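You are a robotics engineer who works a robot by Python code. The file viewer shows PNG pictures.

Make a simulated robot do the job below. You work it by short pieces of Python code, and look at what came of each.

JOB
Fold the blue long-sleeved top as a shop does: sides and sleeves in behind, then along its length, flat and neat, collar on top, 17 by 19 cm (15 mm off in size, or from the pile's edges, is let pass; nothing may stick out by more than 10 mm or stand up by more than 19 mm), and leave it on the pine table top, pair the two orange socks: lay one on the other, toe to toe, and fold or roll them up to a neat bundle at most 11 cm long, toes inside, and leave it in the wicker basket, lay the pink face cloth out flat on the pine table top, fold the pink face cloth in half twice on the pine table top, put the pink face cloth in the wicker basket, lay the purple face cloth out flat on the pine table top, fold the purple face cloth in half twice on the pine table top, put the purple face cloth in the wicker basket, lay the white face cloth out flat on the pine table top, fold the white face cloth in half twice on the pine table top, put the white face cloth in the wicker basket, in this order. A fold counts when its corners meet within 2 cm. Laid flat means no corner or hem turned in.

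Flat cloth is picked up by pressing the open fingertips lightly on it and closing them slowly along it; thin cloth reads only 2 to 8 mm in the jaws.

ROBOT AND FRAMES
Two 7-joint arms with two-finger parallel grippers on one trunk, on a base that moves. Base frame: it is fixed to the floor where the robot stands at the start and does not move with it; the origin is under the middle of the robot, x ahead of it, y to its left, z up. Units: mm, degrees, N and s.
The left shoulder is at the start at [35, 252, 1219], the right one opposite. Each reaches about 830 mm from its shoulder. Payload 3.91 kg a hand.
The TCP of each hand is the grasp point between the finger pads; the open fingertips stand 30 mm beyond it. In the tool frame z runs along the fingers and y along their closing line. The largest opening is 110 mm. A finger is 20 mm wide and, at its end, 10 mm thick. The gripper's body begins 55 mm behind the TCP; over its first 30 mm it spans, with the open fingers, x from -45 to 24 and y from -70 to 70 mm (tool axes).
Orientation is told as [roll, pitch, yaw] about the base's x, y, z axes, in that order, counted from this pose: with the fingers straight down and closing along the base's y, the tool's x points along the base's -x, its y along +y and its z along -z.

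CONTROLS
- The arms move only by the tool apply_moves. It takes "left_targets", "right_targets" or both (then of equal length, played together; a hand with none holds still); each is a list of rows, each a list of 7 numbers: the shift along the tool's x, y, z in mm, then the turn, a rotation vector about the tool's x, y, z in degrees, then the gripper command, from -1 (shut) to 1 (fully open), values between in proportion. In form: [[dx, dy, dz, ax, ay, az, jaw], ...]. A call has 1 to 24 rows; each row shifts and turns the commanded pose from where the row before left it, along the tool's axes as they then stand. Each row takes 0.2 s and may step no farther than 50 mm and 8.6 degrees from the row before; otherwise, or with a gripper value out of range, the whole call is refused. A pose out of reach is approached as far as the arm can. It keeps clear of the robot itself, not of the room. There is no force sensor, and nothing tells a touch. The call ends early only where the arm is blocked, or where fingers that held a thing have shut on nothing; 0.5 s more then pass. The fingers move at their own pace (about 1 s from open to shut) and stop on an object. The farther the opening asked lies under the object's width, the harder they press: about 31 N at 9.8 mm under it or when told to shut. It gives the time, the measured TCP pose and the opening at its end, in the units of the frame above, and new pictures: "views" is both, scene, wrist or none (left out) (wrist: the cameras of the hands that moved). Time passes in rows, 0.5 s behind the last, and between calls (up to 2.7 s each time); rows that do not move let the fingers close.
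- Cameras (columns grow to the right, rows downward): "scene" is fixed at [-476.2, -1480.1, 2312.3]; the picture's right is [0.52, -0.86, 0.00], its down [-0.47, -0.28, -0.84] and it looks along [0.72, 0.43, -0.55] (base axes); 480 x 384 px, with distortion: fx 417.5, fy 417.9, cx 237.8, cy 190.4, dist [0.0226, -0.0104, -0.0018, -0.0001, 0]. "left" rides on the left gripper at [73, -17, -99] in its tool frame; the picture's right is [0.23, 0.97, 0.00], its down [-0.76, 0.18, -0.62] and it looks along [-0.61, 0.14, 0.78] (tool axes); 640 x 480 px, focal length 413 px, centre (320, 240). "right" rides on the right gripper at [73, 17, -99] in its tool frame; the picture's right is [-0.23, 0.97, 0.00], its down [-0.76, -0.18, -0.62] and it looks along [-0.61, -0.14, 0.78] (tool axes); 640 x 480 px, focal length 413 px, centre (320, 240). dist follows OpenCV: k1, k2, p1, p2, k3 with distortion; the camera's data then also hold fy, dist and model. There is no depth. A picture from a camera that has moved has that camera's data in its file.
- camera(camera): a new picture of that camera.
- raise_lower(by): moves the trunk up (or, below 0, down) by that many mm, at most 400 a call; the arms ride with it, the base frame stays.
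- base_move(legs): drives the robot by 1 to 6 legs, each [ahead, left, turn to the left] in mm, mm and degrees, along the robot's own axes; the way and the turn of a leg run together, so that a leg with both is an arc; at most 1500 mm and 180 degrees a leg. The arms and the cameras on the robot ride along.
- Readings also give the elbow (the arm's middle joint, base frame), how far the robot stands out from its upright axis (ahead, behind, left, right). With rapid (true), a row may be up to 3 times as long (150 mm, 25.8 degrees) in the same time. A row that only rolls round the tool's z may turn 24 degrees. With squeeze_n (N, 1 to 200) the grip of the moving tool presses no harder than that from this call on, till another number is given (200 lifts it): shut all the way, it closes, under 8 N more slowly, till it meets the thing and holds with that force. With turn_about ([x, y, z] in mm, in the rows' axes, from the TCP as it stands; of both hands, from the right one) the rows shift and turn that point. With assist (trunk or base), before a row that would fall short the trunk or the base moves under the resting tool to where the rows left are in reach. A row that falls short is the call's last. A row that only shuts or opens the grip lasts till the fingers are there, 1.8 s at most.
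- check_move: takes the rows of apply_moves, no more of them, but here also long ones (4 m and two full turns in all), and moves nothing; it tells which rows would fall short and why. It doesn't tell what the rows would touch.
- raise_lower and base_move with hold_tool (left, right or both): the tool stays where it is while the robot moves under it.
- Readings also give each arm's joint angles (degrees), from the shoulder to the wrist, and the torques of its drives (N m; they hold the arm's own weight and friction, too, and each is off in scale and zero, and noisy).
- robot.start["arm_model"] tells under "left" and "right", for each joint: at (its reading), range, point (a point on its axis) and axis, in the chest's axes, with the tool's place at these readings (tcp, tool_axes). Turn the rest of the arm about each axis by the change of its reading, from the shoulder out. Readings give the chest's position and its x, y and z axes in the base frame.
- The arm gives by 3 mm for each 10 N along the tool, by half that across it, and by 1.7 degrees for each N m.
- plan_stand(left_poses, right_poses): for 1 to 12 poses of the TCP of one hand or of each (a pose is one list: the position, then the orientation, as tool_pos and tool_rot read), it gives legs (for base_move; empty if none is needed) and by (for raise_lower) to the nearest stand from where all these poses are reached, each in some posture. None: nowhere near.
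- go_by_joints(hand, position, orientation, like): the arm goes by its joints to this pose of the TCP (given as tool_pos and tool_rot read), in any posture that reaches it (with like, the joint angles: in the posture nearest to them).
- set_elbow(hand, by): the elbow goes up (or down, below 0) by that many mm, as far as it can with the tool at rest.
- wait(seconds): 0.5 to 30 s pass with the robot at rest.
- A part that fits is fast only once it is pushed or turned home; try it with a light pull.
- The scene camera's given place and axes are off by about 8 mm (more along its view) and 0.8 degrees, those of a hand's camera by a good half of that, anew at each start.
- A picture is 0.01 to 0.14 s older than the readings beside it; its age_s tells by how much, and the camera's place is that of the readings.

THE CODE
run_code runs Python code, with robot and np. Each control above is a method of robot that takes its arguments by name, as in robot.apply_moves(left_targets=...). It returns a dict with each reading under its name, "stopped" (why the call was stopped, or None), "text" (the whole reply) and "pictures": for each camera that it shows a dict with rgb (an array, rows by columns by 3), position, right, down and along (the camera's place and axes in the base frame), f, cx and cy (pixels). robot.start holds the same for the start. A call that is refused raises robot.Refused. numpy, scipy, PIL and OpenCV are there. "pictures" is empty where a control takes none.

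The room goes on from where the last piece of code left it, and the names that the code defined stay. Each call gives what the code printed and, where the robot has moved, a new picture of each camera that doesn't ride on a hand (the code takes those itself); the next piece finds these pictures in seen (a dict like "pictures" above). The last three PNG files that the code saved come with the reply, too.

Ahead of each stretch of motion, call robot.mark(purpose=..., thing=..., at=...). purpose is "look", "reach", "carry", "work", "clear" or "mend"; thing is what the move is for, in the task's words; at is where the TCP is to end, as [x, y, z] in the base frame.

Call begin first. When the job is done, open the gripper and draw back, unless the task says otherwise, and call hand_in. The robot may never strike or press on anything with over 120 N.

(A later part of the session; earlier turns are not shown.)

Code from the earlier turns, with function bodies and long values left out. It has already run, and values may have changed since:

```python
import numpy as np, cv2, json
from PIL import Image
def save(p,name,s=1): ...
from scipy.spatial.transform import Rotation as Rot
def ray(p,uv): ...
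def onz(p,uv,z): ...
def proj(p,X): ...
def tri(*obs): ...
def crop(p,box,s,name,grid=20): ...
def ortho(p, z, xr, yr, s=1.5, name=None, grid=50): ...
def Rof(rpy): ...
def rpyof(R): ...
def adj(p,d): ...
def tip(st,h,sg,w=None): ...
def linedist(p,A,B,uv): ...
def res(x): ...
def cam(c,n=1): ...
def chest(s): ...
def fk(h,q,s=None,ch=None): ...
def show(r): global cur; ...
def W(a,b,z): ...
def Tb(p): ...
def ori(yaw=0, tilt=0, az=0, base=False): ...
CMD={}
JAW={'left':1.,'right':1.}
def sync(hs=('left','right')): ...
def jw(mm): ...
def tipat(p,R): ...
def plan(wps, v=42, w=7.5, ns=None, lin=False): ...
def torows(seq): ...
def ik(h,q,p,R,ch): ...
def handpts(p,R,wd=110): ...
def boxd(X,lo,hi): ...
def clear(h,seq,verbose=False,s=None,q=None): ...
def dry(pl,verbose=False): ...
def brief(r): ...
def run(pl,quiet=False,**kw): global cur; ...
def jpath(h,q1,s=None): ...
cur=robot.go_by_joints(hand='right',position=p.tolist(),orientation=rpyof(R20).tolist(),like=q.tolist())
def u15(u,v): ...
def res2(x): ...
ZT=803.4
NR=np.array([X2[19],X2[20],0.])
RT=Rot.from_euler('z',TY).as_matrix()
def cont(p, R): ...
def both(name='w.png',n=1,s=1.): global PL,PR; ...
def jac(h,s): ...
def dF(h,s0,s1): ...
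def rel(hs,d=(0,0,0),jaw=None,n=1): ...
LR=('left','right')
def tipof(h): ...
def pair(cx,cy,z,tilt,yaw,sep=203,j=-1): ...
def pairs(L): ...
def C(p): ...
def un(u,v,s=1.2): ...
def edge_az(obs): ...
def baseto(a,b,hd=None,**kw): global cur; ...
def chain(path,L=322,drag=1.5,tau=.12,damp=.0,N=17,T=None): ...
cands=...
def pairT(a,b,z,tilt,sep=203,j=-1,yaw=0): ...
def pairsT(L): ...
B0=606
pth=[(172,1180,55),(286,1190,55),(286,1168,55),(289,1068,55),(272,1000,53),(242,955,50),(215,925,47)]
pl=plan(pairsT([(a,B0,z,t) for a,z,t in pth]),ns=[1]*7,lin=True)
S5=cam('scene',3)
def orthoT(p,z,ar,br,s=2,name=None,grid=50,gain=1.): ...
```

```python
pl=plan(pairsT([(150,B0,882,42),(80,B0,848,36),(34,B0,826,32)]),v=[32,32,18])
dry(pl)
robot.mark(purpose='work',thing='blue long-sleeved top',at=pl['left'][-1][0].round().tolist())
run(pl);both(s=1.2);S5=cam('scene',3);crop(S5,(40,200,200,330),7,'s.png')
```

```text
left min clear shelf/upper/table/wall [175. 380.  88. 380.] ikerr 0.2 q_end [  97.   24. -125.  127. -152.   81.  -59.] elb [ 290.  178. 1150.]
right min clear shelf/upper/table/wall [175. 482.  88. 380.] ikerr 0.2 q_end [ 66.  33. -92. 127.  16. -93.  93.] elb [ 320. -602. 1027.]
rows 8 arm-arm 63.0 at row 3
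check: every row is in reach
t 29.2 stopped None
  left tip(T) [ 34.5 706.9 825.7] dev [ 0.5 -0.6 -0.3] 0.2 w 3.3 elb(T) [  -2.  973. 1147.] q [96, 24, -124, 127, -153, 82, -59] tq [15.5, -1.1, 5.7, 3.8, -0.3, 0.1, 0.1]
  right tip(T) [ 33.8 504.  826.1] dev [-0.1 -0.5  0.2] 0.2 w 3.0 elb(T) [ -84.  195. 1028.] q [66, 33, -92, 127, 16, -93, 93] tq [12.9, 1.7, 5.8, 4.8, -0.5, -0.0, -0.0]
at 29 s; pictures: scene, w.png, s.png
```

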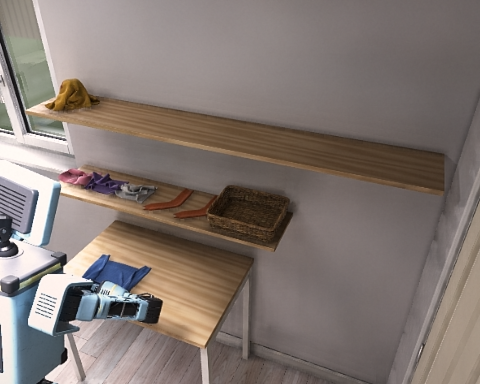

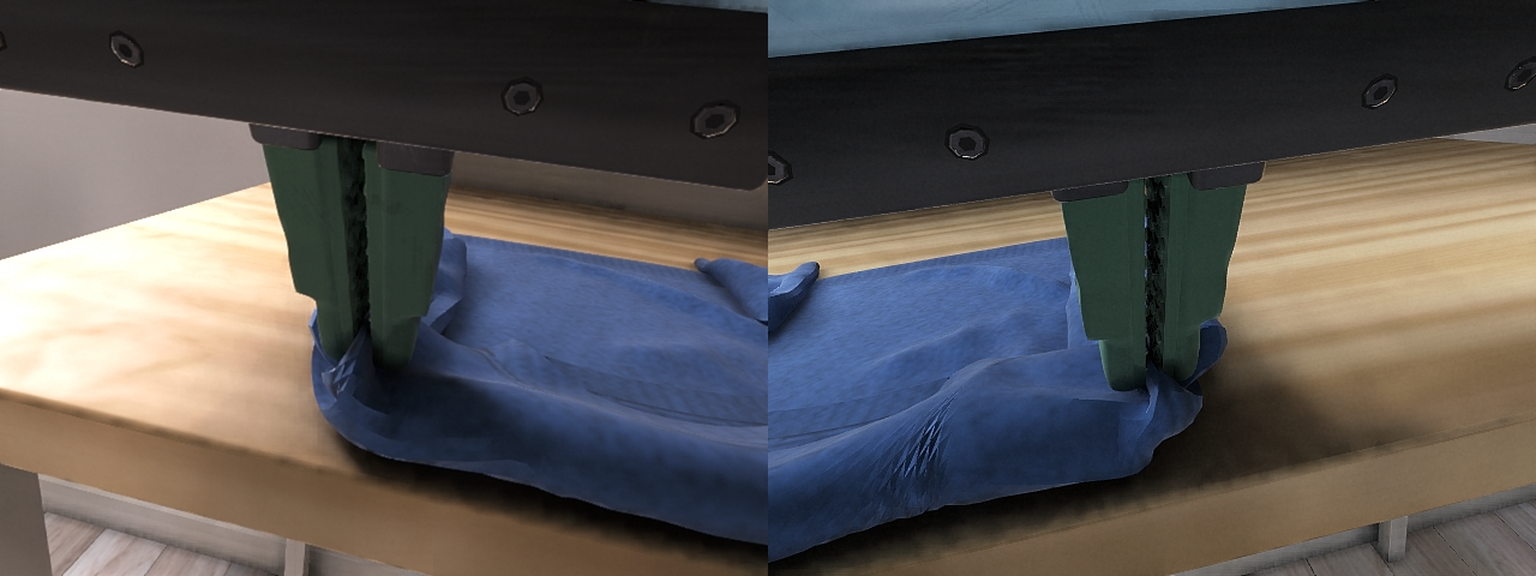

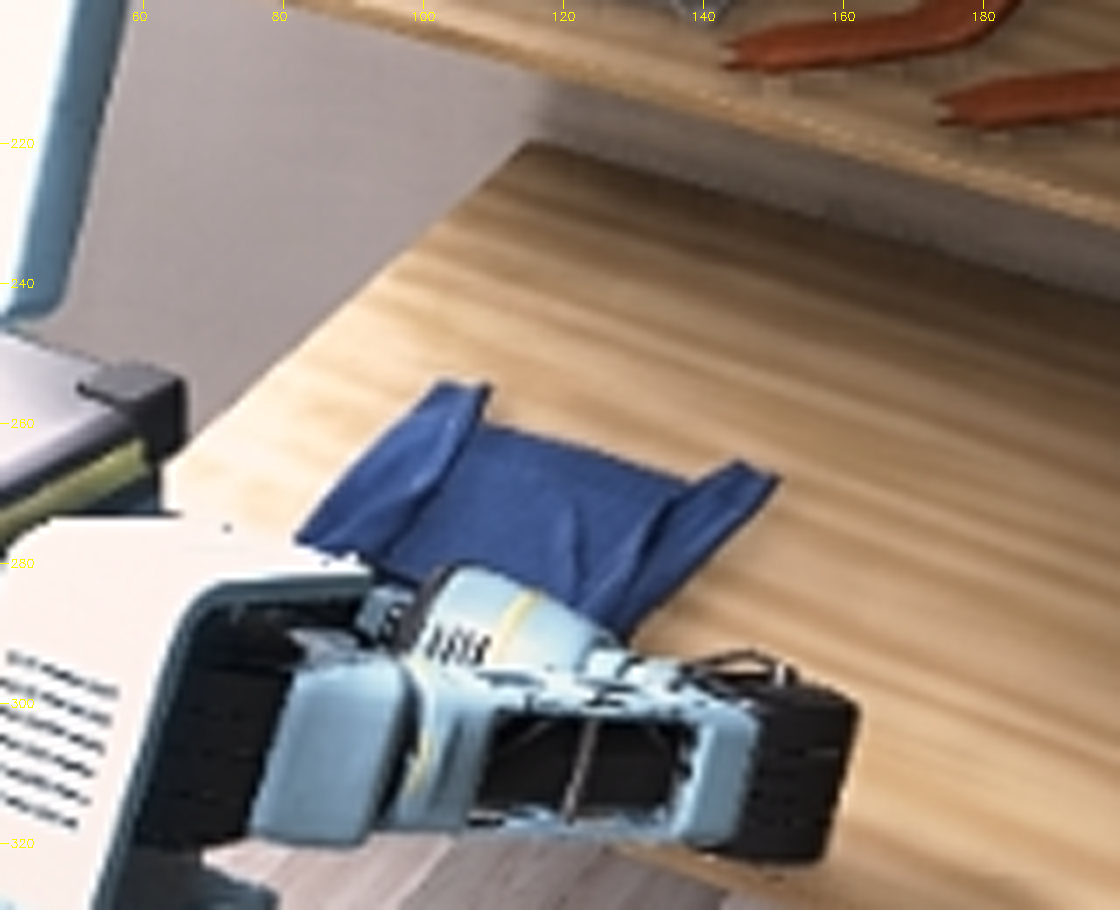

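```python
pl=plan(pairsT([(32,B0,822,32,203,jw(26)),(28,B0,850,28,215,jw(50)),(60,B0,930,14,250,jw(70)),(110,B0,975,4,270,jw(90))]),ns=[2,2,3,2])
dry(pl)
robot.mark(purpose='clear',thing='blue long-sleeved top',at=pl['left'][-1][0].round().tolist())
run(pl);both(s=1.2,n=2);S5=cam('scene',3)
def duo(z,ar,br,s=2,name='o.png',gain=1.2):
    Image.fromarray(np.hstack([orthoT(p,z,ar,br,s,gain=gain) for p in(PL,PR)])).save(name)
duo(ZT+6,(-60,440),(400,810),1.9)
```

```text
left min clear shelf/upper/table/wall [171. 353.  85. 453.] ikerr 0.2 q_end [ 117.   34. -107.  110.  -90.   76. -105.] elb [ 266.  224. 1262.]
right min clear shelf/upper/table/wall [171. 358.  85. 453.] ikerr 0.2 q_end [  86.   33.  -69.  109.   73. -103.   71.] elb [ 377. -593. 1128.]
rows 9 arm-arm 63.0 at row 1
check: every row is in reach
t 31.5 stopped None
  left tip(T) [110.3 740.1 975.2] dev [ 0.4 -0.8  0.2] 0.4 w 89.7 elb(T) [ -17. 1020. 1265.] q [118, 34, -108, 109, -89, 75, -106] tq [19.1, -1.3, 8.0, 0.4, -0.1, 0.1, 0.1]
  right tip(T) [110.2 470.3 975.2] dev [ 0.4 -0.8  0.2] 0.4 w 89.7 elb(T) [ -27.  194. 1132.] q [88, 34, -71, 109, 74, -102, 71] tq [19.0, 1.8, 7.9, 2.5, -0.2, -0.0, 0.0]
at 31 s; pictures: scene, w.png, o.png
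```

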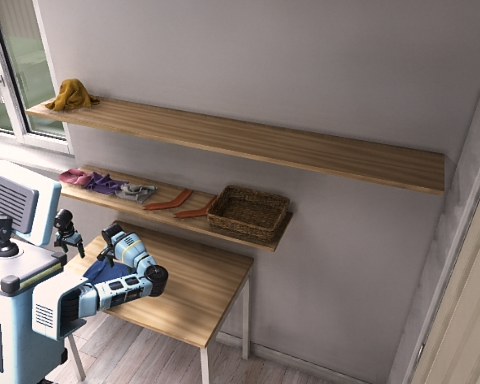

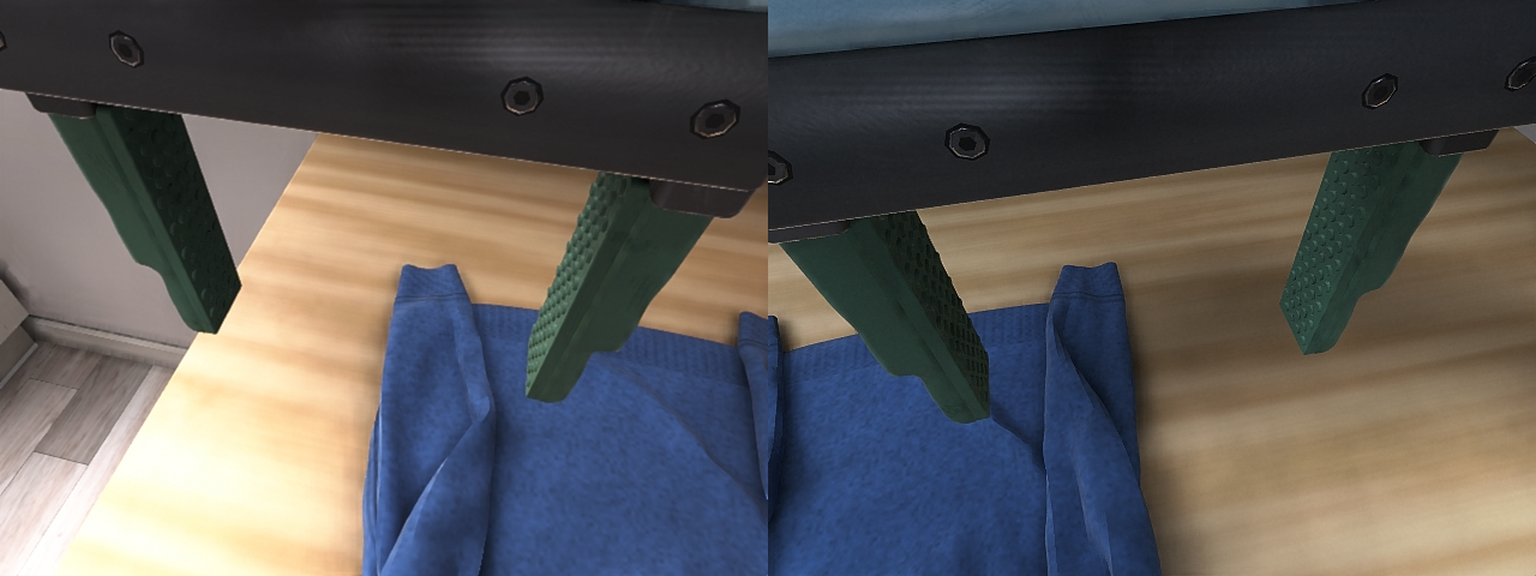

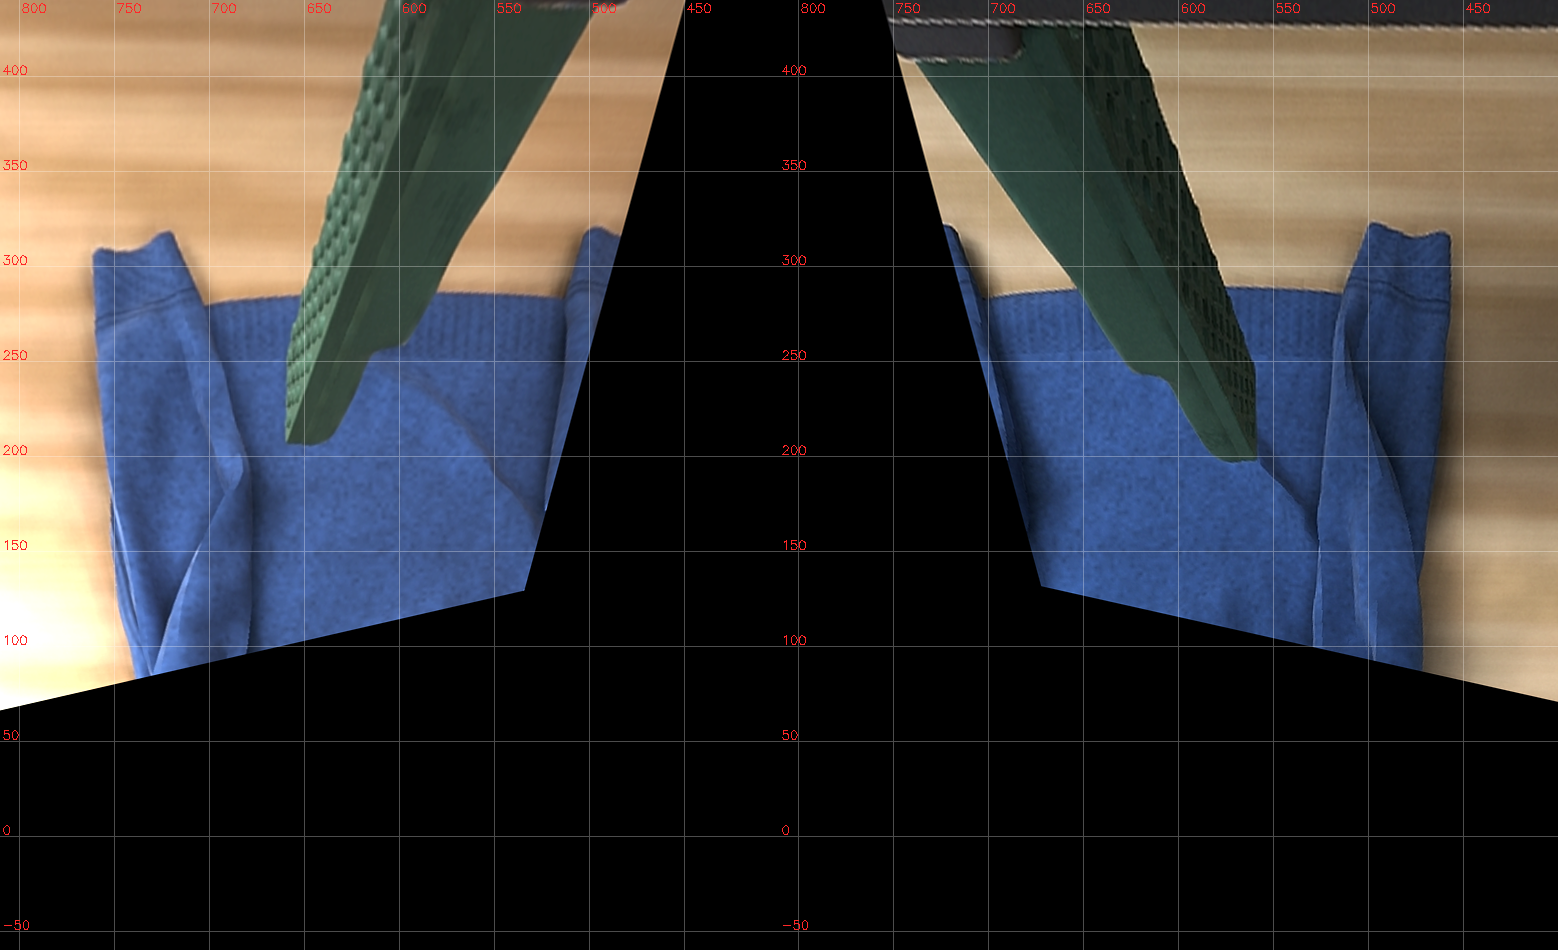

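```python
S5=cam('scene',6);crop(S5,(40,210,180,330),8,'s.png',10)
print(proj(C(S5),[W(0,606,ZT),W(0,740,ZT),W(0,470,ZT),W(100,606,ZT)]))
```

```text
[[ 88.27 303.2 ]
 [ 65.54 295.09]
 [112.33 311.8 ]
 [101.79 288.66]]
at 31 s; pictures: s.png
```

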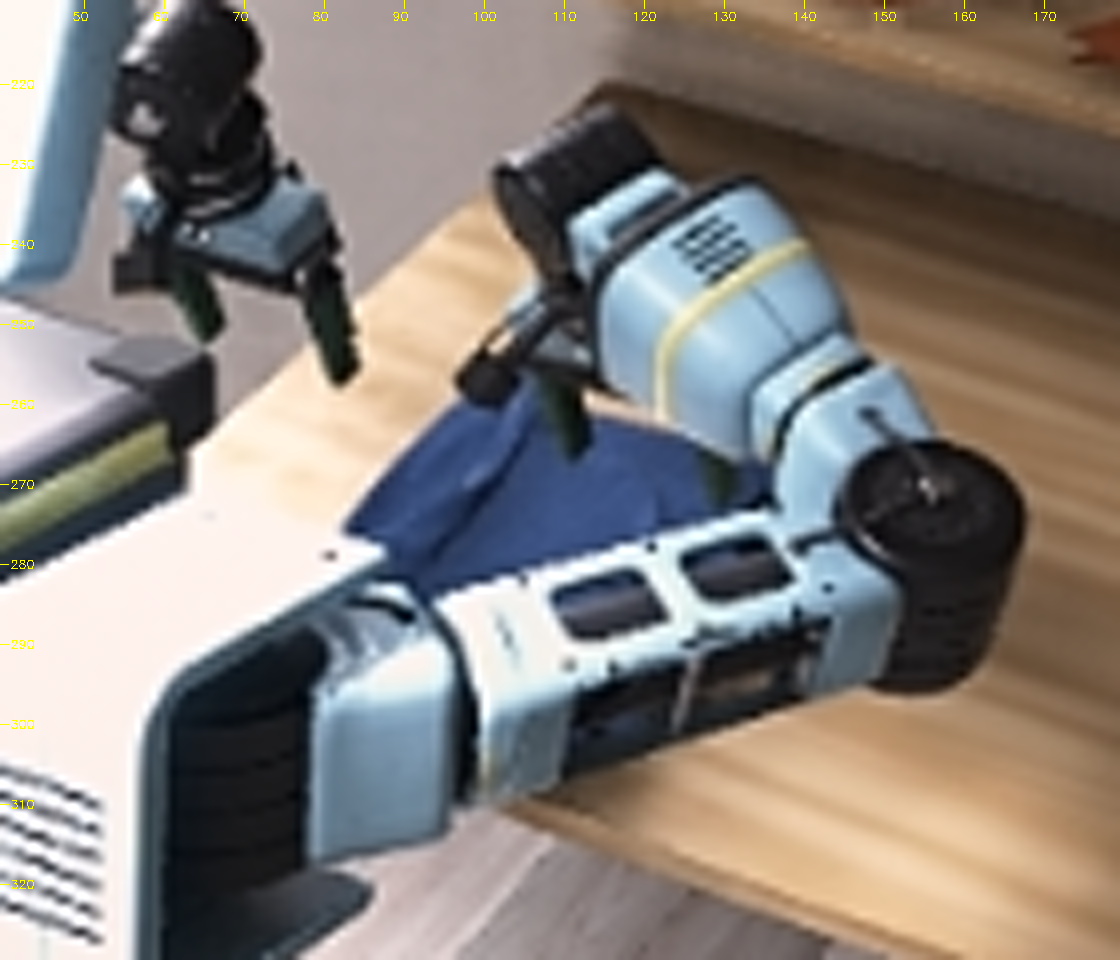

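```python
ch=chest(cur)
RLh=ori(-90,18,-90);RRh=ori(90,18,90)
for tp,R in((W(230,720,900),RLh),(W(150,760,930),ori(-45,5,-90)),(W(200,780,900),ori(-90,10,-90))):
    q,e,pts=ik('left',[70,25,-60,90,55,-90,-50],tipat(tp,R),R,ch);print(q.round(),e,Tb(pts[3]));jpath('left',q)
print(cur['right_tool_pos'])
```

```text
[ 74.  21. -51.  73.  67. -91. -51.] 0.06972061957053466 [ -26.33  953.82 1062.81]
[[ 431.  -35. 1005.  165.  171.    0.]
 [ 431. -124. 1025.  152.  167.   90.]
 [ 450. -193. 1076.  126.  210.  173.]
 [ 494. -227. 1141.   92.  280.  242.]
 [ 556. -219. 1192.   52.  328.  291.]
 [ 623. -177. 1209.   18.  312.  311.]
 [ 675. -118. 1183.    0.  293.  293.]
 [ 696.  -63. 1119.   -9.  248.  240.]
 [ 678.  -29. 1039.  -20.  165.  160.]
 [ 626.  -20.  969.   22.  108.   73.]
 [ 554.  -28.  929.   30.   94.    0.]]
[  69.   28.  -49.   97.   61. -108.    8.] 0.02668355338926933 [ -50.71  991.22 1049.01]
[[ 431.  -35. 1005.  165.  171.    0.]
 [ 419. -131. 1024.  159.  166.   77.]
 [ 427. -203. 1079.  142.  217.  135.]
 [ 460. -236. 1147.  128.  292.  184.]
 [ 513. -228. 1199.   90.  321.  232.]
 [ 573. -186. 1215.   37.  306.  267.]
 [ 617. -130. 1188.    0.  287.  272.]
 [ 631.  -77. 1126.   16.  251.  237.]
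 [ 606.  -39. 1052.   15.  182.  168.]
 [ 547.  -19.  991.   59.  139.   82.]
 [ 470.   -7.  960.  100.  122.    0.]]
[ 72.  29. -53.  84.  65. -96. -48.] 0.005494440553894265 [ -45.16  998.28 1063.79]
[[ 431.  -35. 1005.  165.  171.    0.]
 [ 426. -122. 1023.  155.  165.   71.]
 [ 442. -188. 1074.  132.  207.  133.]
 [ 483. -217. 1136.  101.  275.  194.]
 [ 543. -205. 1185.   62.  322.  249.]
 [ 607. -159. 1199.   22.  310.  285.]
 [ 654.  -96. 1171.    0.  291.  284.]
 [ 670.  -37. 1109.    0.  238.  242.]
 [ 647.    4. 1032.    5.  159.  167.]
 [ 591.   21.  966.   39.  107.   79.]
 [ 516.   23.  930.   58.   95.    0.]]
[471.4, -302.0, 1005.1]
at 31 s; pictures: none, as the robot has not moved
```

```python
R1_=ori(-20,42,-55);p1=tipat(W(200,740,890),R1_)
pl=plan({'left':[(p1,R1_,jw(60))]})
arms,q1=clear('left',pl['left'],True)
R2_=ori(-90,22,-80);p2=tipat(W(240,705,870),R2_)
q,e,pts=ik('left',[q1[0],q1[1],q1[2],q1[3],q1[4]+180,-q1[5],q1[6]+110],p2,R2_,ch);print(q.round(),e,Tb(pts[3]))
s_=dict(cur);s_['left_joint angles']=q1;jpath('left',q,s_)
```

```text
[ 108.  741. 1005.] [171. 353. 255. 453.   0.] [ 118.   34. -108.  110.  -89.   75. -105.] [ -18. 1020. 1265.]
[121. 744. 989.] [164. 367. 231. 440.   0.] [ 115.   37. -108.  111.  -95.   68. -109.] [ -25. 1036. 1251.]
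[135. 746. 974.] [159. 384. 207. 426.   0.] [ 112.   40. -108.  111. -100.   61. -113.] [ -33. 1051. 1236.]
[148. 749. 959.] [156. 402. 183. 412.   0.] [ 109.   43. -108.  110. -104.   53. -117.] [ -42. 1063. 1221.]
[162. 751. 943.] [157. 420. 158. 398.   0.] [ 106.   45. -108.  108. -107.   45. -123.] [ -51. 1073. 1205.]
[175. 754. 928.] [161. 438. 134. 383.   0.] [ 102.   47. -108.  106. -108.   36. -130.] [ -58. 1080. 1189.]
[188. 756. 912.] [162. 456. 110. 368.   0.] [  99.   47. -108.  101. -104.   26. -140.] [ -62. 1083. 1175.]
left min clear shelf/upper/table/wall [156. 353. 110. 368.] ikerr 0.2 q_end [  99.   47. -108.  101. -104.   26. -140.] elb [ 213.  279. 1175.]
[ 101.   26. -106.   71.  106.  -53.  -51.] 0.010716460760775336 [   4.36  974.86 1177.53]
[[508.  -7. 912. 157.  56.   0.]
 [520. -38. 933. 138.  61.  33.]
 [545. -55. 959. 102.  83.  62.]
 [578. -57. 980.  89. 110.  85.]
 [612. -45. 991.  69. 137. 102.]
 [640. -24. 987.  33. 157. 112.]
 [654.  -3. 969.  26. 124. 113.]
 [651.  11. 943.  45.  80. 104.]
 [632.  11. 916.  68.  50.  82.]
 [601.  -7. 899.  58.  40.  47.]
 [564. -40. 898.  49.  59.   0.]]
at 31 s; pictures: none, as the robot has not moved
```

```python
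R1_=ori(-25,56,-62);p1=tipat(W(195,715,900),R1_)
pl=plan({'left':[(p1,R1_,jw(60))]})
arms,q1=clear('left',pl['left'])
R2_=ori(-80,38,-72);p2=tipat(W(215,715,880),R2_)
q,e,pts=ik('left',[q1[0],q1[1],q1[2],q1[3]-10,q1[4]+200,-q1[5]-15,q1[6]+110],p2,R2_,ch);print(q.round(),e,Tb(pts[3]))
s_=dict(cur);s_['left_joint angles']=q1;jpath('left',q,s_);dry(pl)
```

```text
left min clear shelf/upper/table/wall [163. 353.  87. 368.] ikerr 0.3 q_end [  89.   49. -100.  100.  -81.   15. -172.] elb [ 195.  285. 1141.]
[ 100.   38. -108.   87.  110.  -33.  -46.] 0.17828760603016197 [ -30.17 1041.65 1175.34]
[[506. -27. 916. 175.  57.   0.]
 [519. -37. 935. 150.  61.  24.]
 [538. -38. 950. 123.  75.  45.]
 [558. -32. 959. 118.  90.  61.]
 [575. -21. 959. 110. 110.  69.]
 [587.  -9. 952.  79. 124.  70.]
 [592.   1. 938.  76.  83.  64.]
 [587.   6. 923.  88.  52.  54.]
 [574.   3. 909. 111.  38.  39.]
 [555.  -8. 901. 112.  39.  21.]
 [533. -28. 904. 104.  65.   0.]]
left min clear shelf/upper/table/wall [163. 353.  87. 368.] ikerr 0.3 q_end [  89.   49. -100.  100.  -81.   15. -172.] elb [ 195.  285. 1141.]
right min clear shelf/upper/table/wall [171. 358. 255. 453.] ikerr 0.0 q_end [  88.   33.  -71.  109.   74. -102.   71.] elb [ 378. -595. 1132.]
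rows 8 arm-arm 130.0 at row 0
check: every row is in reach
at 31 s; pictures: scene
```

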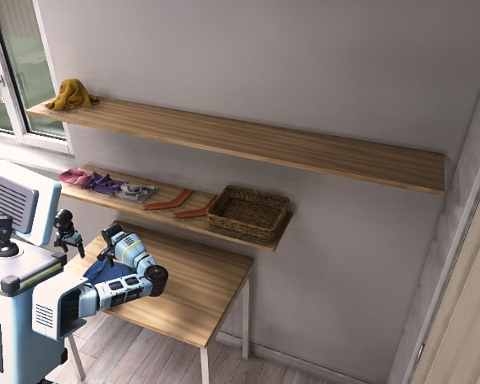

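```python
R1_=ori(-12,54,-60);p1=tipat(W(190,715,905),R1_)
R3_=ori(60,28,60);p3=tipat(W(195,490,900),R3_)
pl=plan({'left':[(p1,R1_,jw(60))],'right':[(p3,R3_,jw(60))]});dry(pl)
robot.mark(purpose='reach',thing='blue long-sleeved top',at=W(270,675,832).round().tolist())
run(pl);both('w0.png');Lx,Rx=PL,PR
q1=np.array(cur['left_joint angles']);ch=chest(cur)
q,e,pts=ik('left',[q1[0],q1[1],q1[2],q1[3]-10,q1[4]+200,-q1[5]-15,q1[6]+110],p2,R2_,ch);print(q.round(),e);jpath('left',q)
duo(ZT+6,(-60,400),(400,810),1.9)
```

```text
left min clear shelf/upper/table/wall [167. 353.  96. 383.] ikerr 0.1 q_end [  95.   49. -108.  103.  -96.   13. -141.] elb [ 202.  285. 1163.]
right min clear shelf/upper/table/wall [108. 358. 154. 346.] ikerr 0.1 q_end [ 78.  39. -71.  97.  71. -64.  -7.] elb [ 350. -626. 1093.]
rows 9 arm-arm 130.0 at row 0
check: every row is in reach
t 33.8 stopped None
  left tip(T) [190.  714.6 904.8] dev [ 0.1 -0.3 -0.2] 0.2 w 60.0 elb(T) [ -72. 1089. 1162.] q [95, 49, -107, 102, -95, 13, -142] tq [17.3, 1.2, 8.2, 2.7, -0.0, -0.9, 0.2]
  right tip(T) [195.3 489.4 900.2] dev [ 0.2 -0.6  0.2] 0.2 w 59.7 elb(T) [ -58.  166. 1098.] q [79, 39, -73, 97, 72, -64, -6] tq [18.3, 3.2, 7.9, 3.4, -0.0, 0.5, 0.0]
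[  97.   39. -104.   87.  106.  -36.  -45.] 0.005763719773103336
[[502. -29. 923. 177.  57.   0.]
 [514. -40. 940. 143.  65.  24.]
 [532. -43. 957. 122.  81.  47.]
 [554. -37. 967. 112. 102.  66.]
 [574. -24. 969. 101. 125.  78.]
 [589.  -9. 962.  72. 130.  81.]
 [595.   4. 947.  69.  90.  76.]
 [591.  11. 929.  84.  58.  64.]
 [577.   8. 912. 107.  41.  46.]
 [556.  -5. 902. 111.  40.  24.]
 [533. -28. 904. 104.  65.   0.]]
at 34 s; pictures: scene, w0.png, o.png
```

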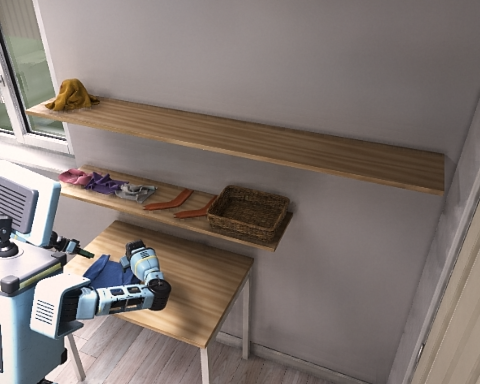

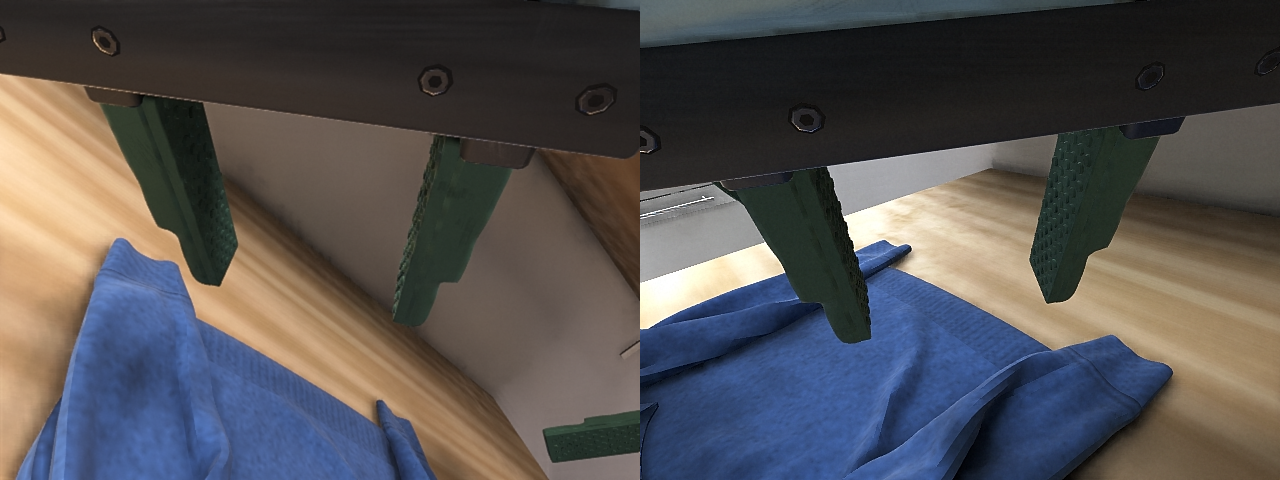

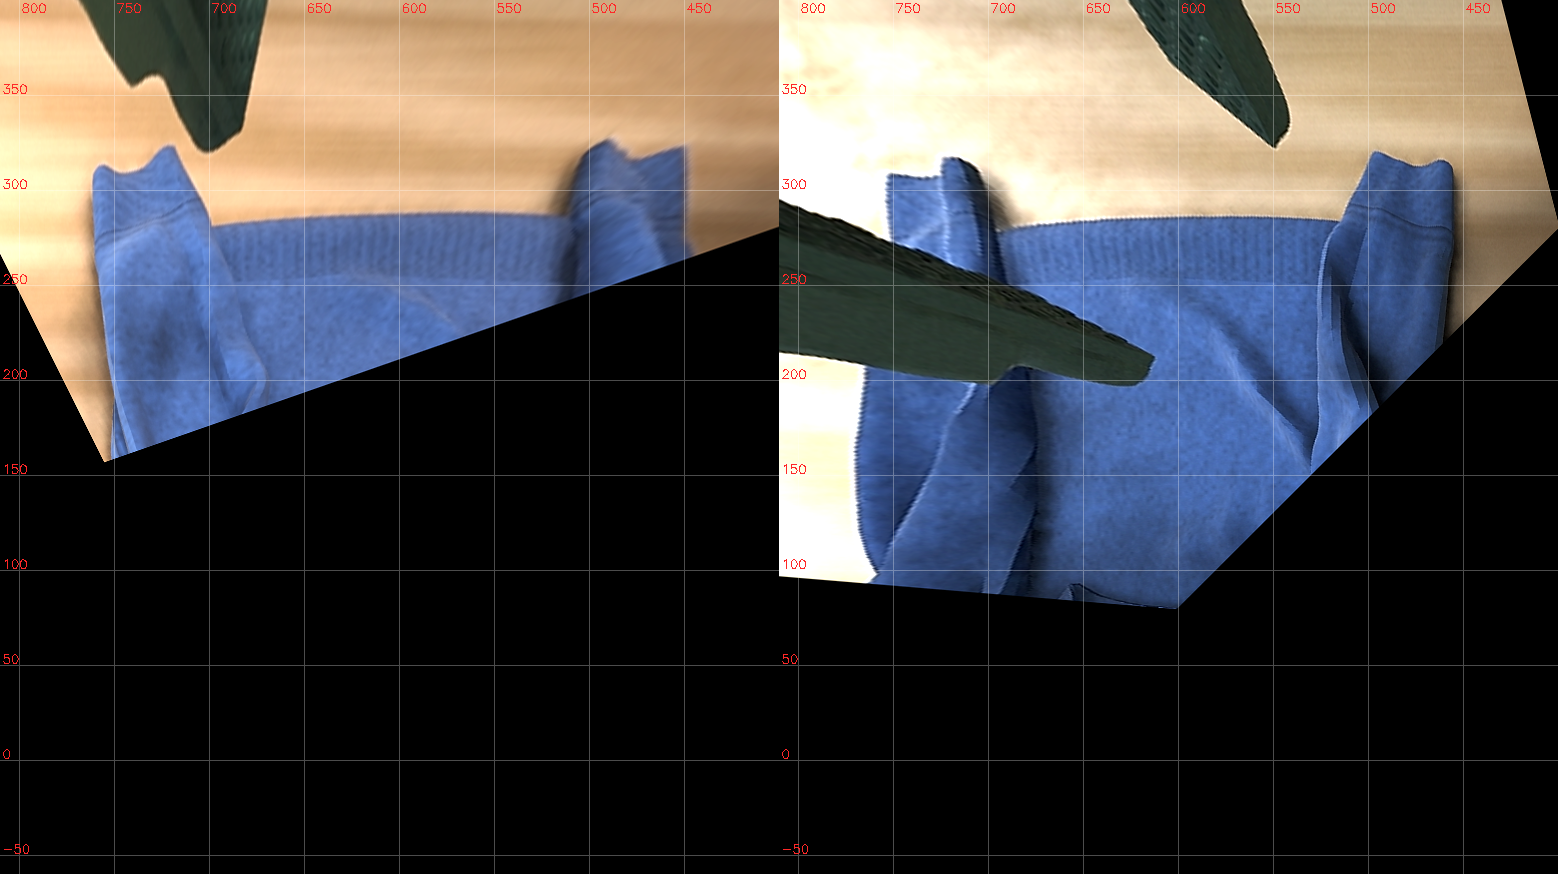

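```python
cur=robot.go_by_joints(hand='left',position=p2.tolist(),orientation=rpyof(R2_).tolist(),like=q.tolist());CMD['left']=(p2,R2_);brief(cur)
RLh=ori(-90,18,-90);RRh=ori(90,18,90);ZC=ZT-1
gL=W(274,665,ZC);gR=W(262,549,ZC)
pl=plan({'left':[(cont(gL+[0,0,22],RLh),RLh,jw(40)),(cont(gL,RLh),RLh,jw(40))],'right':[(cont(gR+[0,0,22],RRh),RRh,jw(34)),(cont(gR,RRh),RRh,jw(34))]},v=[30,9]);dry(pl)
```

```text
t 39.4 stopped None
  left tip(T) [215.4 715.4 879.8] dev [ 0.4  0.5 -0.2] 0.3 w 60.0 elb(T) [ -39. 1046. 1149.] q [93, 40, -98, 86, 102, -39, -44] tq [19.5, 0.5, 8.2, 1.9, 0.3, 0.4, 0.0]
  right tip(T) [195.2 489.3 900.1] dev [ 0.2 -0.7  0.1] 0.1 w 59.7 elb(T) [ -59.  167. 1098.] q [79, 39, -73, 97, 72, -64, -6] tq [19.0, 3.0, 8.3, 2.9, 0.0, 0.4, 0.0]
left min clear shelf/upper/table/wall [ 52. 430.  75. 258.] ikerr 0.3 q_end [  90.    4. -100.   34.  107.  -61.  -65.] elb [ 321.   60. 1119.]
right min clear shelf/upper/table/wall [ 56. 429.  75. 270.] ikerr 0.2 q_end [ 82.   6. -77.  41.  83. -69. -60.] elb [ 383. -441. 1089.]
rows 7 arm-arm 66.0 at row 4
check: every row is in reach
at 39 s; pictures: scene
```

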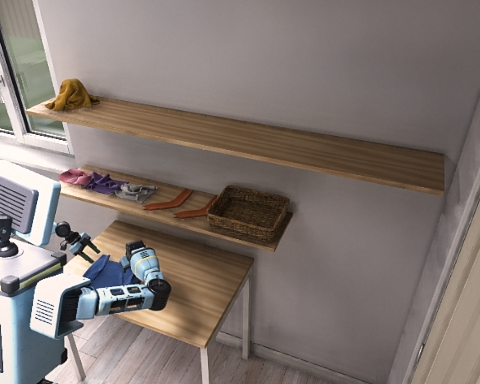

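```python
gL=W(273,677,ZC);gR=W(264,537,ZC)
pl=plan({'left':[(cont(gL+[0,0,22],RLh),RLh,jw(40)),(cont(gL,RLh),RLh,jw(40))],'right':[(cont(gR+[0,0,22],RRh),RRh,jw(34)),(cont(gR,RRh),RRh,jw(34))]},v=[30,9])
robot.mark(purpose='reach',thing='blue long-sleeved top',at=cont(gL,RLh).round().tolist())
run(pl);both('w0.png')
```

```text
t 41.4 stopped None
  left tip(T) [272.7 667.7 807.9] dev [-0.2 -0.3  2.5] 0.3 w 39.3 elb(T) [  12.  863. 1121.] q [90, 6, -100, 36, 107, -62, -66] tq [20.9, -1.2, 3.4, 1.1, 0.0, -0.1, 0.1]
  right tip(T) [264.2 545.6 806.9] dev [ 0.1 -0.5  1.5] 0.0 w 33.6 elb(T) [  -0.  338. 1088.] q [82, 8, -76, 42, 82, -69, -61] tq [21.0, 0.6, 4.3, 2.8, -0.1, -0.0, 0.0]
at 41 s; pictures: scene, w0.png
```

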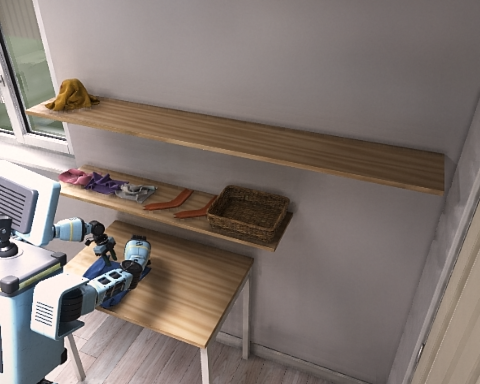

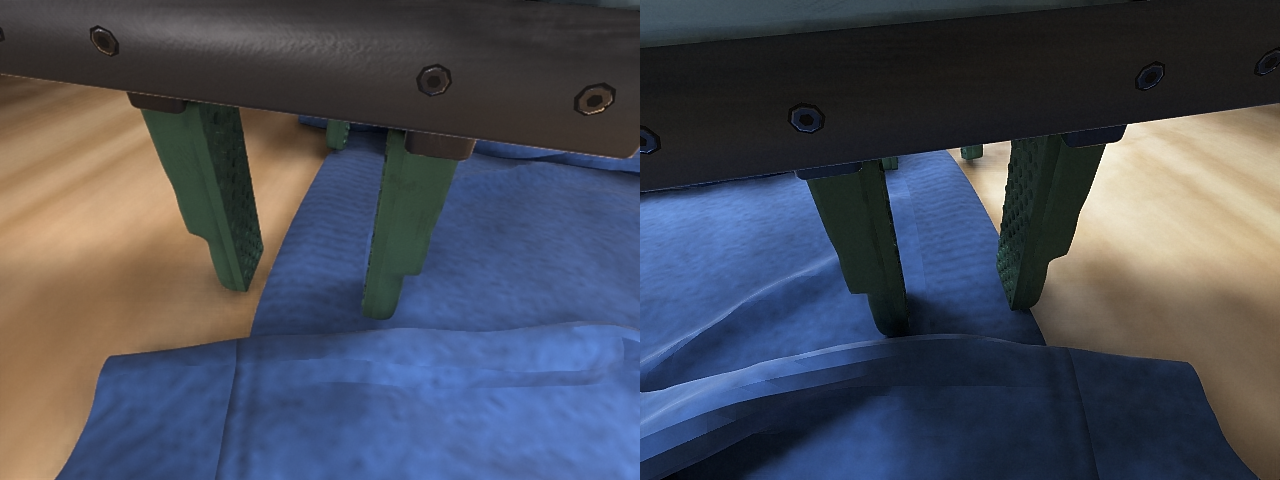

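```python
def close(sh,n=6,**kw):
    # sh: {hand: shift (table frame) made while closing}
    return run(plan({h:[(CMD[h][0]+RT@np.array(d,float),CMD[h][1],-1)]*2 for h,d in sh.items()},ns=[n,1],lin=True),**kw)
close({'left':(0,0,0),'right':(0,0,0)});both('w0.png',s=1.2)
```

```text
t 49.2 stopped None
  left tip(T) [272.4 667.4 808. ] dev [-0.5 -0.3  2.6] 0.4 w 3.6 elb(T) [  13.  865. 1120.] q [90, 6, -99, 36, 107, -62, -65] tq [20.8, -0.9, 3.5, 0.6, -0.2, 0.4, 0.1]
  right tip(T) [264.1 545.4 807.1] dev [ 0.1 -0.8  1.7] 0.1 w 3.0 elb(T) [  -1.  337. 1088.] q [82, 8, -76, 42, 82, -69, -62] tq [20.8, 0.3, 4.3, 2.6, -0.0, -0.1, -0.1]
at 49 s; pictures: scene, w0.png
```

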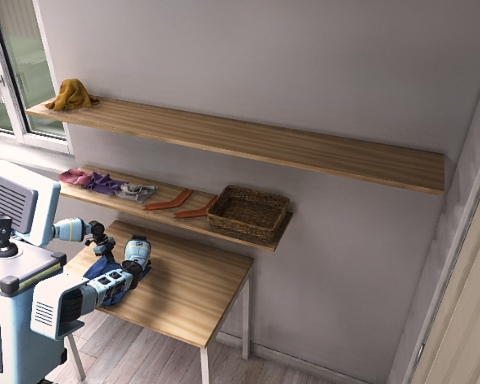

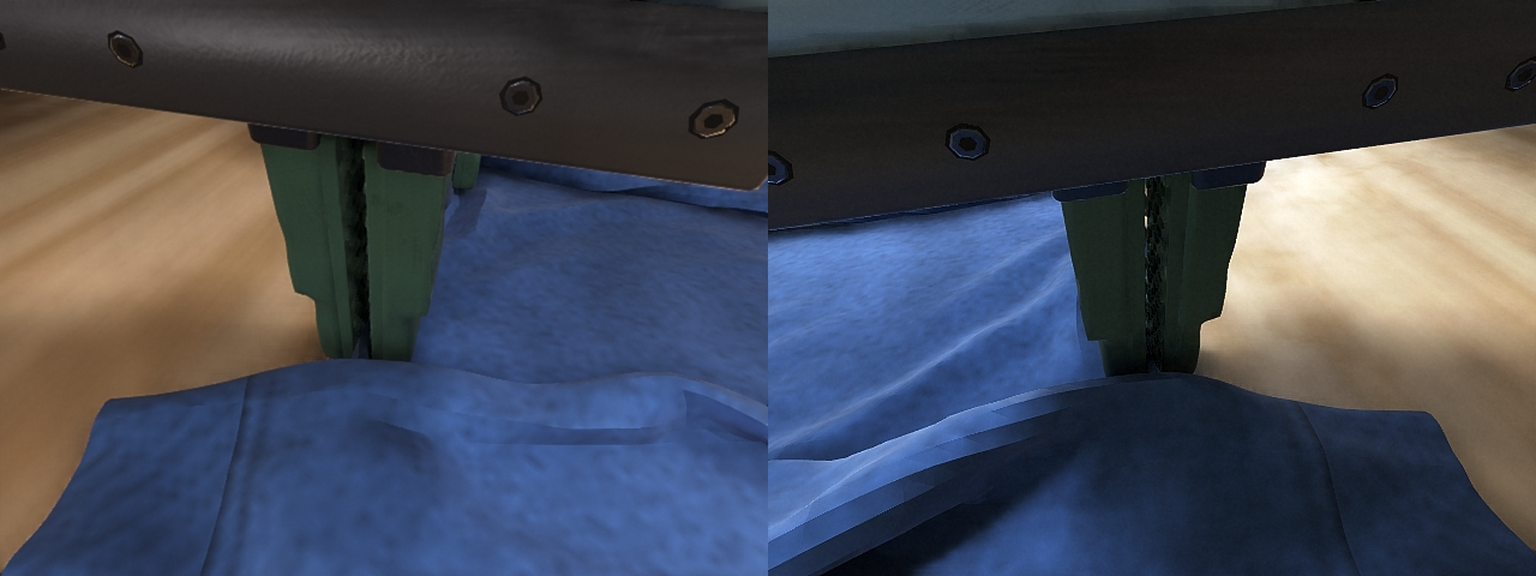

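```python
def rotT(axis,deg): return Rot.from_rotvec(RT@np.array(axis,float)*np.radians(deg)).as_matrix()
def mv(h,d,Rd=np.eye(3),j=None):
    R=Rd@CMD[h][1];return (tipat(tipof(h)+RT@np.array(d,float),R),R,JAW[h] if j is None else j)
pl=plan({h:[mv(h,(20,0,11),rotT((0,-1,0),8)),mv(h,(99,0,12),rotT((0,-1,0),30))] for h in LR},v=20,w=5);dry(pl)
```

```text
left min clear shelf/upper/table/wall [ 68. 442.  43. 206.] ikerr 0.1 q_end [  89.    6. -103.   36.   93.  -33.  -64.] elb [ 317.   70. 1114.]
right min clear shelf/upper/table/wall [ 72. 463.  43. 215.] ikerr 0.0 q_end [ 81.   8. -78.  41.  67. -42. -61.] elb [ 379. -449. 1082.]
rows 6 arm-arm 89.0 at row 4
check: every row is in reach
at 49 s; pictures: scene
```

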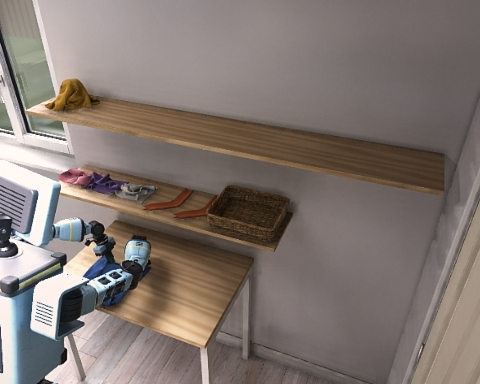

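```python
robot.mark(purpose='work',thing='blue long-sleeved top',at=pl['left'][-1][0].round().tolist())
run(pl)
def pose(a,b,z,R,j): return (tipat(W(a,b,z),R),R,j)
pl=plan({'left':[mv('left',(8,0,6),j=jw(22)),mv('left',(5,0,40),j=jw(40)),pose(240,700,915,ori(-45,18,-30),jw(70)),pose(95,700,935,ori(0,6,0),jw(100))],
         'right':[mv('right',(8,0,6),j=jw(22)),mv('right',(5,0,40),j=jw(40)),pose(240,514,915,ori(45,18,30),jw(70)),pose(95,514,935,ori(0,6,0),jw(100))]},v=[5,22,42,42],w=8.2);dry(pl)
robot.mark(purpose='clear',thing='blue long-sleeved top',at=pl['left'][-1][0].round().tolist())
run(pl);both(s=1.2,n=2);duo(ZT+8,(20,460),(400,810),1.9)
```

```text
t 51.6 stopped None
  left tip(T) [371.8 668.2 817.4] dev [-0.3  0.3  0. ] 0.2 w 3.3 elb(T) [  10.  863. 1115.] q [89, 6, -103, 37, 92, -33, -62] tq [24.1, -1.1, 4.7, 0.2, -0.0, 0.6, 0.0]
  right tip(T) [363.9 545.5 816.6] dev [ 1.  -0.6 -0.7] 0.4 w 2.7 elb(T) [  -2.  340. 1084.] q [82, 7, -79, 40, 68, -42, -62] tq [23.5, -0.1, 5.2, 2.9, -0.1, 0.6, 0.0]
left min clear shelf/upper/table/wall [ 31. 354.  43. 198.] ikerr 0.2 q_end [ 116.   27. -113.  110.   85.  -69.   84.] elb [ 291.  189. 1258.]
right min clear shelf/upper/table/wall [ 36. 388.  43. 207.] ikerr 0.3 q_end [  82.   28.  -73.  110.   66. -100.   76.] elb [ 378. -563. 1102.]
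rows 16 arm-arm 38.0 at row 13
check: every row is in reach
t 56.0 stopped None
  left tip(T) [ 95.  700.2 934.6] dev [-0.1  0.2 -0.4] 0.2 w 99.6 elb(T) [   2.  977. 1271.] q [119, 26, -116, 110, 87, -66, 84] tq [18.5, -0.1, 7.4, 0.1, -0.1, 0.0, 0.0]
  right tip(T) [ 95.8 513.4 934.9] dev [ 0.8 -0.6 -0.1] 0.1 w 99.9 elb(T) [ -22.  225. 1100.] q [82, 28, -73, 110, 66, -100, 76] tq [18.2, 1.0, 7.7, 2.8, -0.1, -0.0, -0.0]
at 56 s; pictures: scene, w.png, o.png
```

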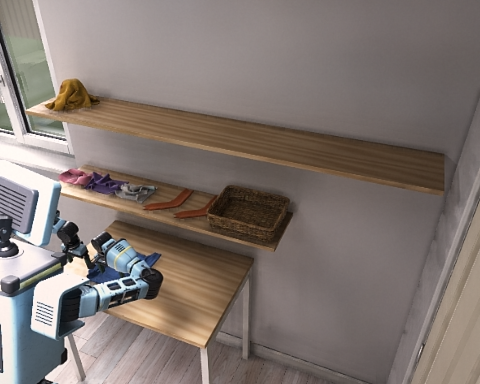

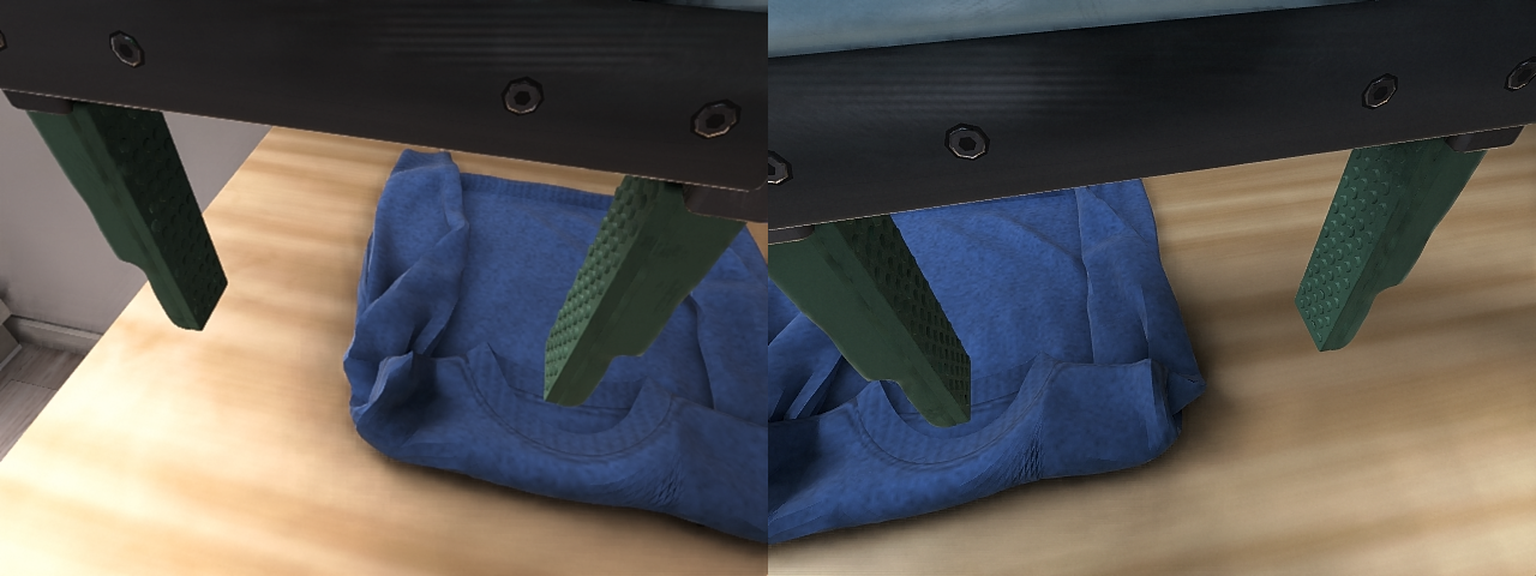

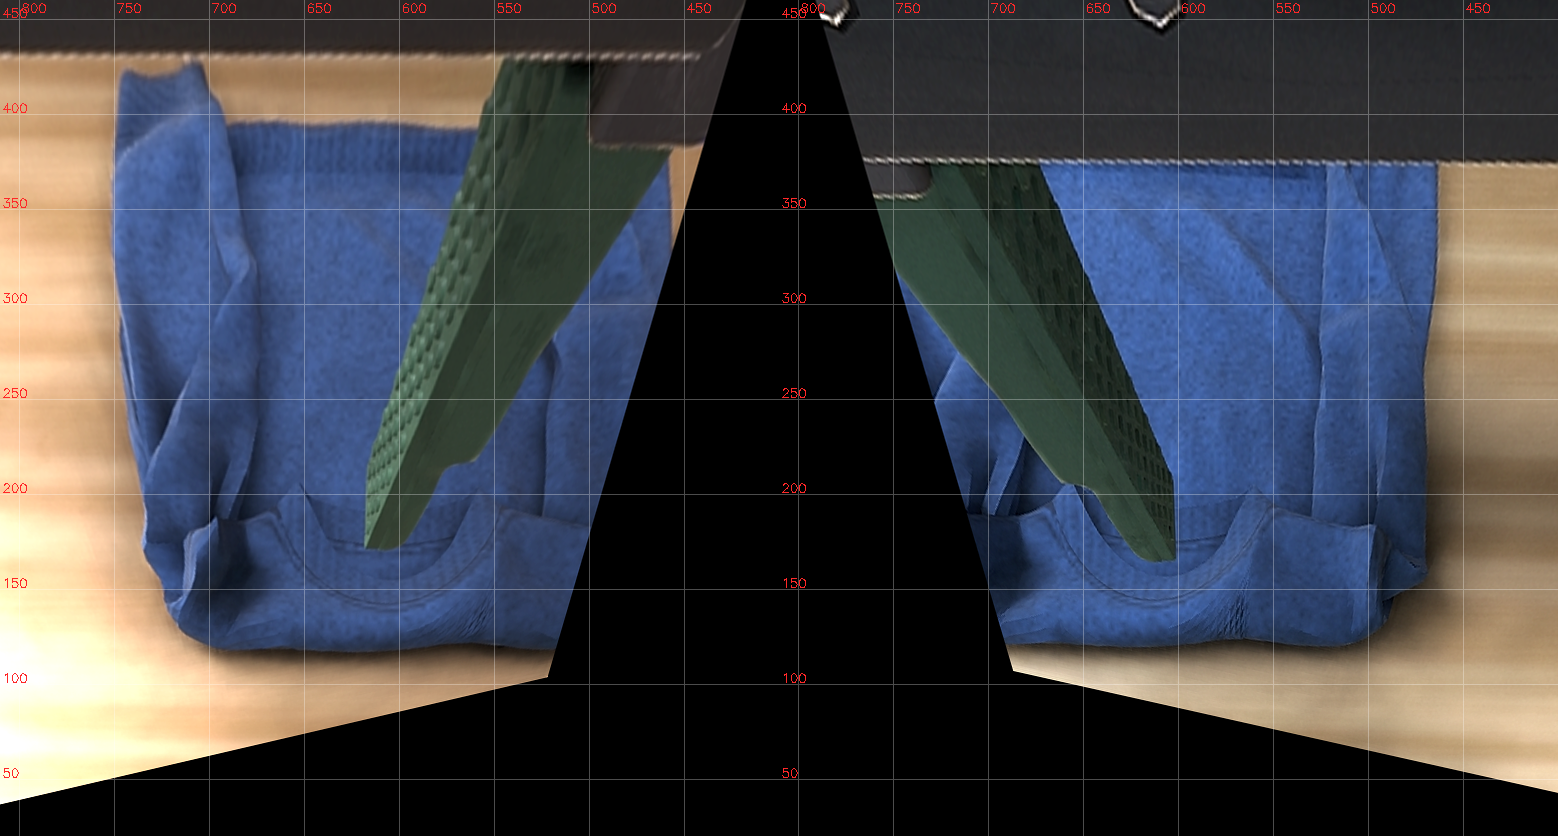

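```python
both(n=6)
def zoom(p,box,s,gain=1.5):
    # upright crop; box in upright pixel coords
    x0,y0,x1,y1=box;im=np.clip(p['rgb'][::-1,::-1][y0:y1,x0:x1]*float(gain),0,255).astype(np.uint8)
    im=cv2.resize(im,None,fx=s,fy=s,interpolation=cv2.INTER_CUBIC).copy()
    for x in range((x0//20+1)*20,x1,20):
        u=int((x-x0+.5)*s);cv2.line(im,(u,0),(u,8),(255,255,0),1);cv2.putText(im,str(x),(u-12,20),0,.4,(255,255,0),1)
    for y in range((y0//20+1)*20,y1,20):
        u=int((y-y0+.5)*s);cv2.line(im,(0,u),(8,u),(255,255,0),1);cv2.putText(im,str(y),(10,u+4),0,.4,(255,255,0),1)
    return im
def up(u,v): return (639-u,479-v)
def st3d(l,r,pl_=None,pr_=None):
    X,e=tri((C(pl_ or PL),up(*l)),(C(pr_ or PR),up(*r)));X=Tb(X);X[2]-=ZT;return X.round(1),e[0]
def hit(p,uv,h=3): return Tb(onz(C(p),[up(*u) for u in np.reshape(uv,(-1,2))],ZT+h))[:,:2].round(1)
Image.fromarray(zoom(PL,(270,250,640,460),4)).save('a.png');Image.fromarray(zoom(PR,(0,250,380,460),4)).save('b.png')
```

```text
at 56 s; pictures: w.png, a.png, b.png
```

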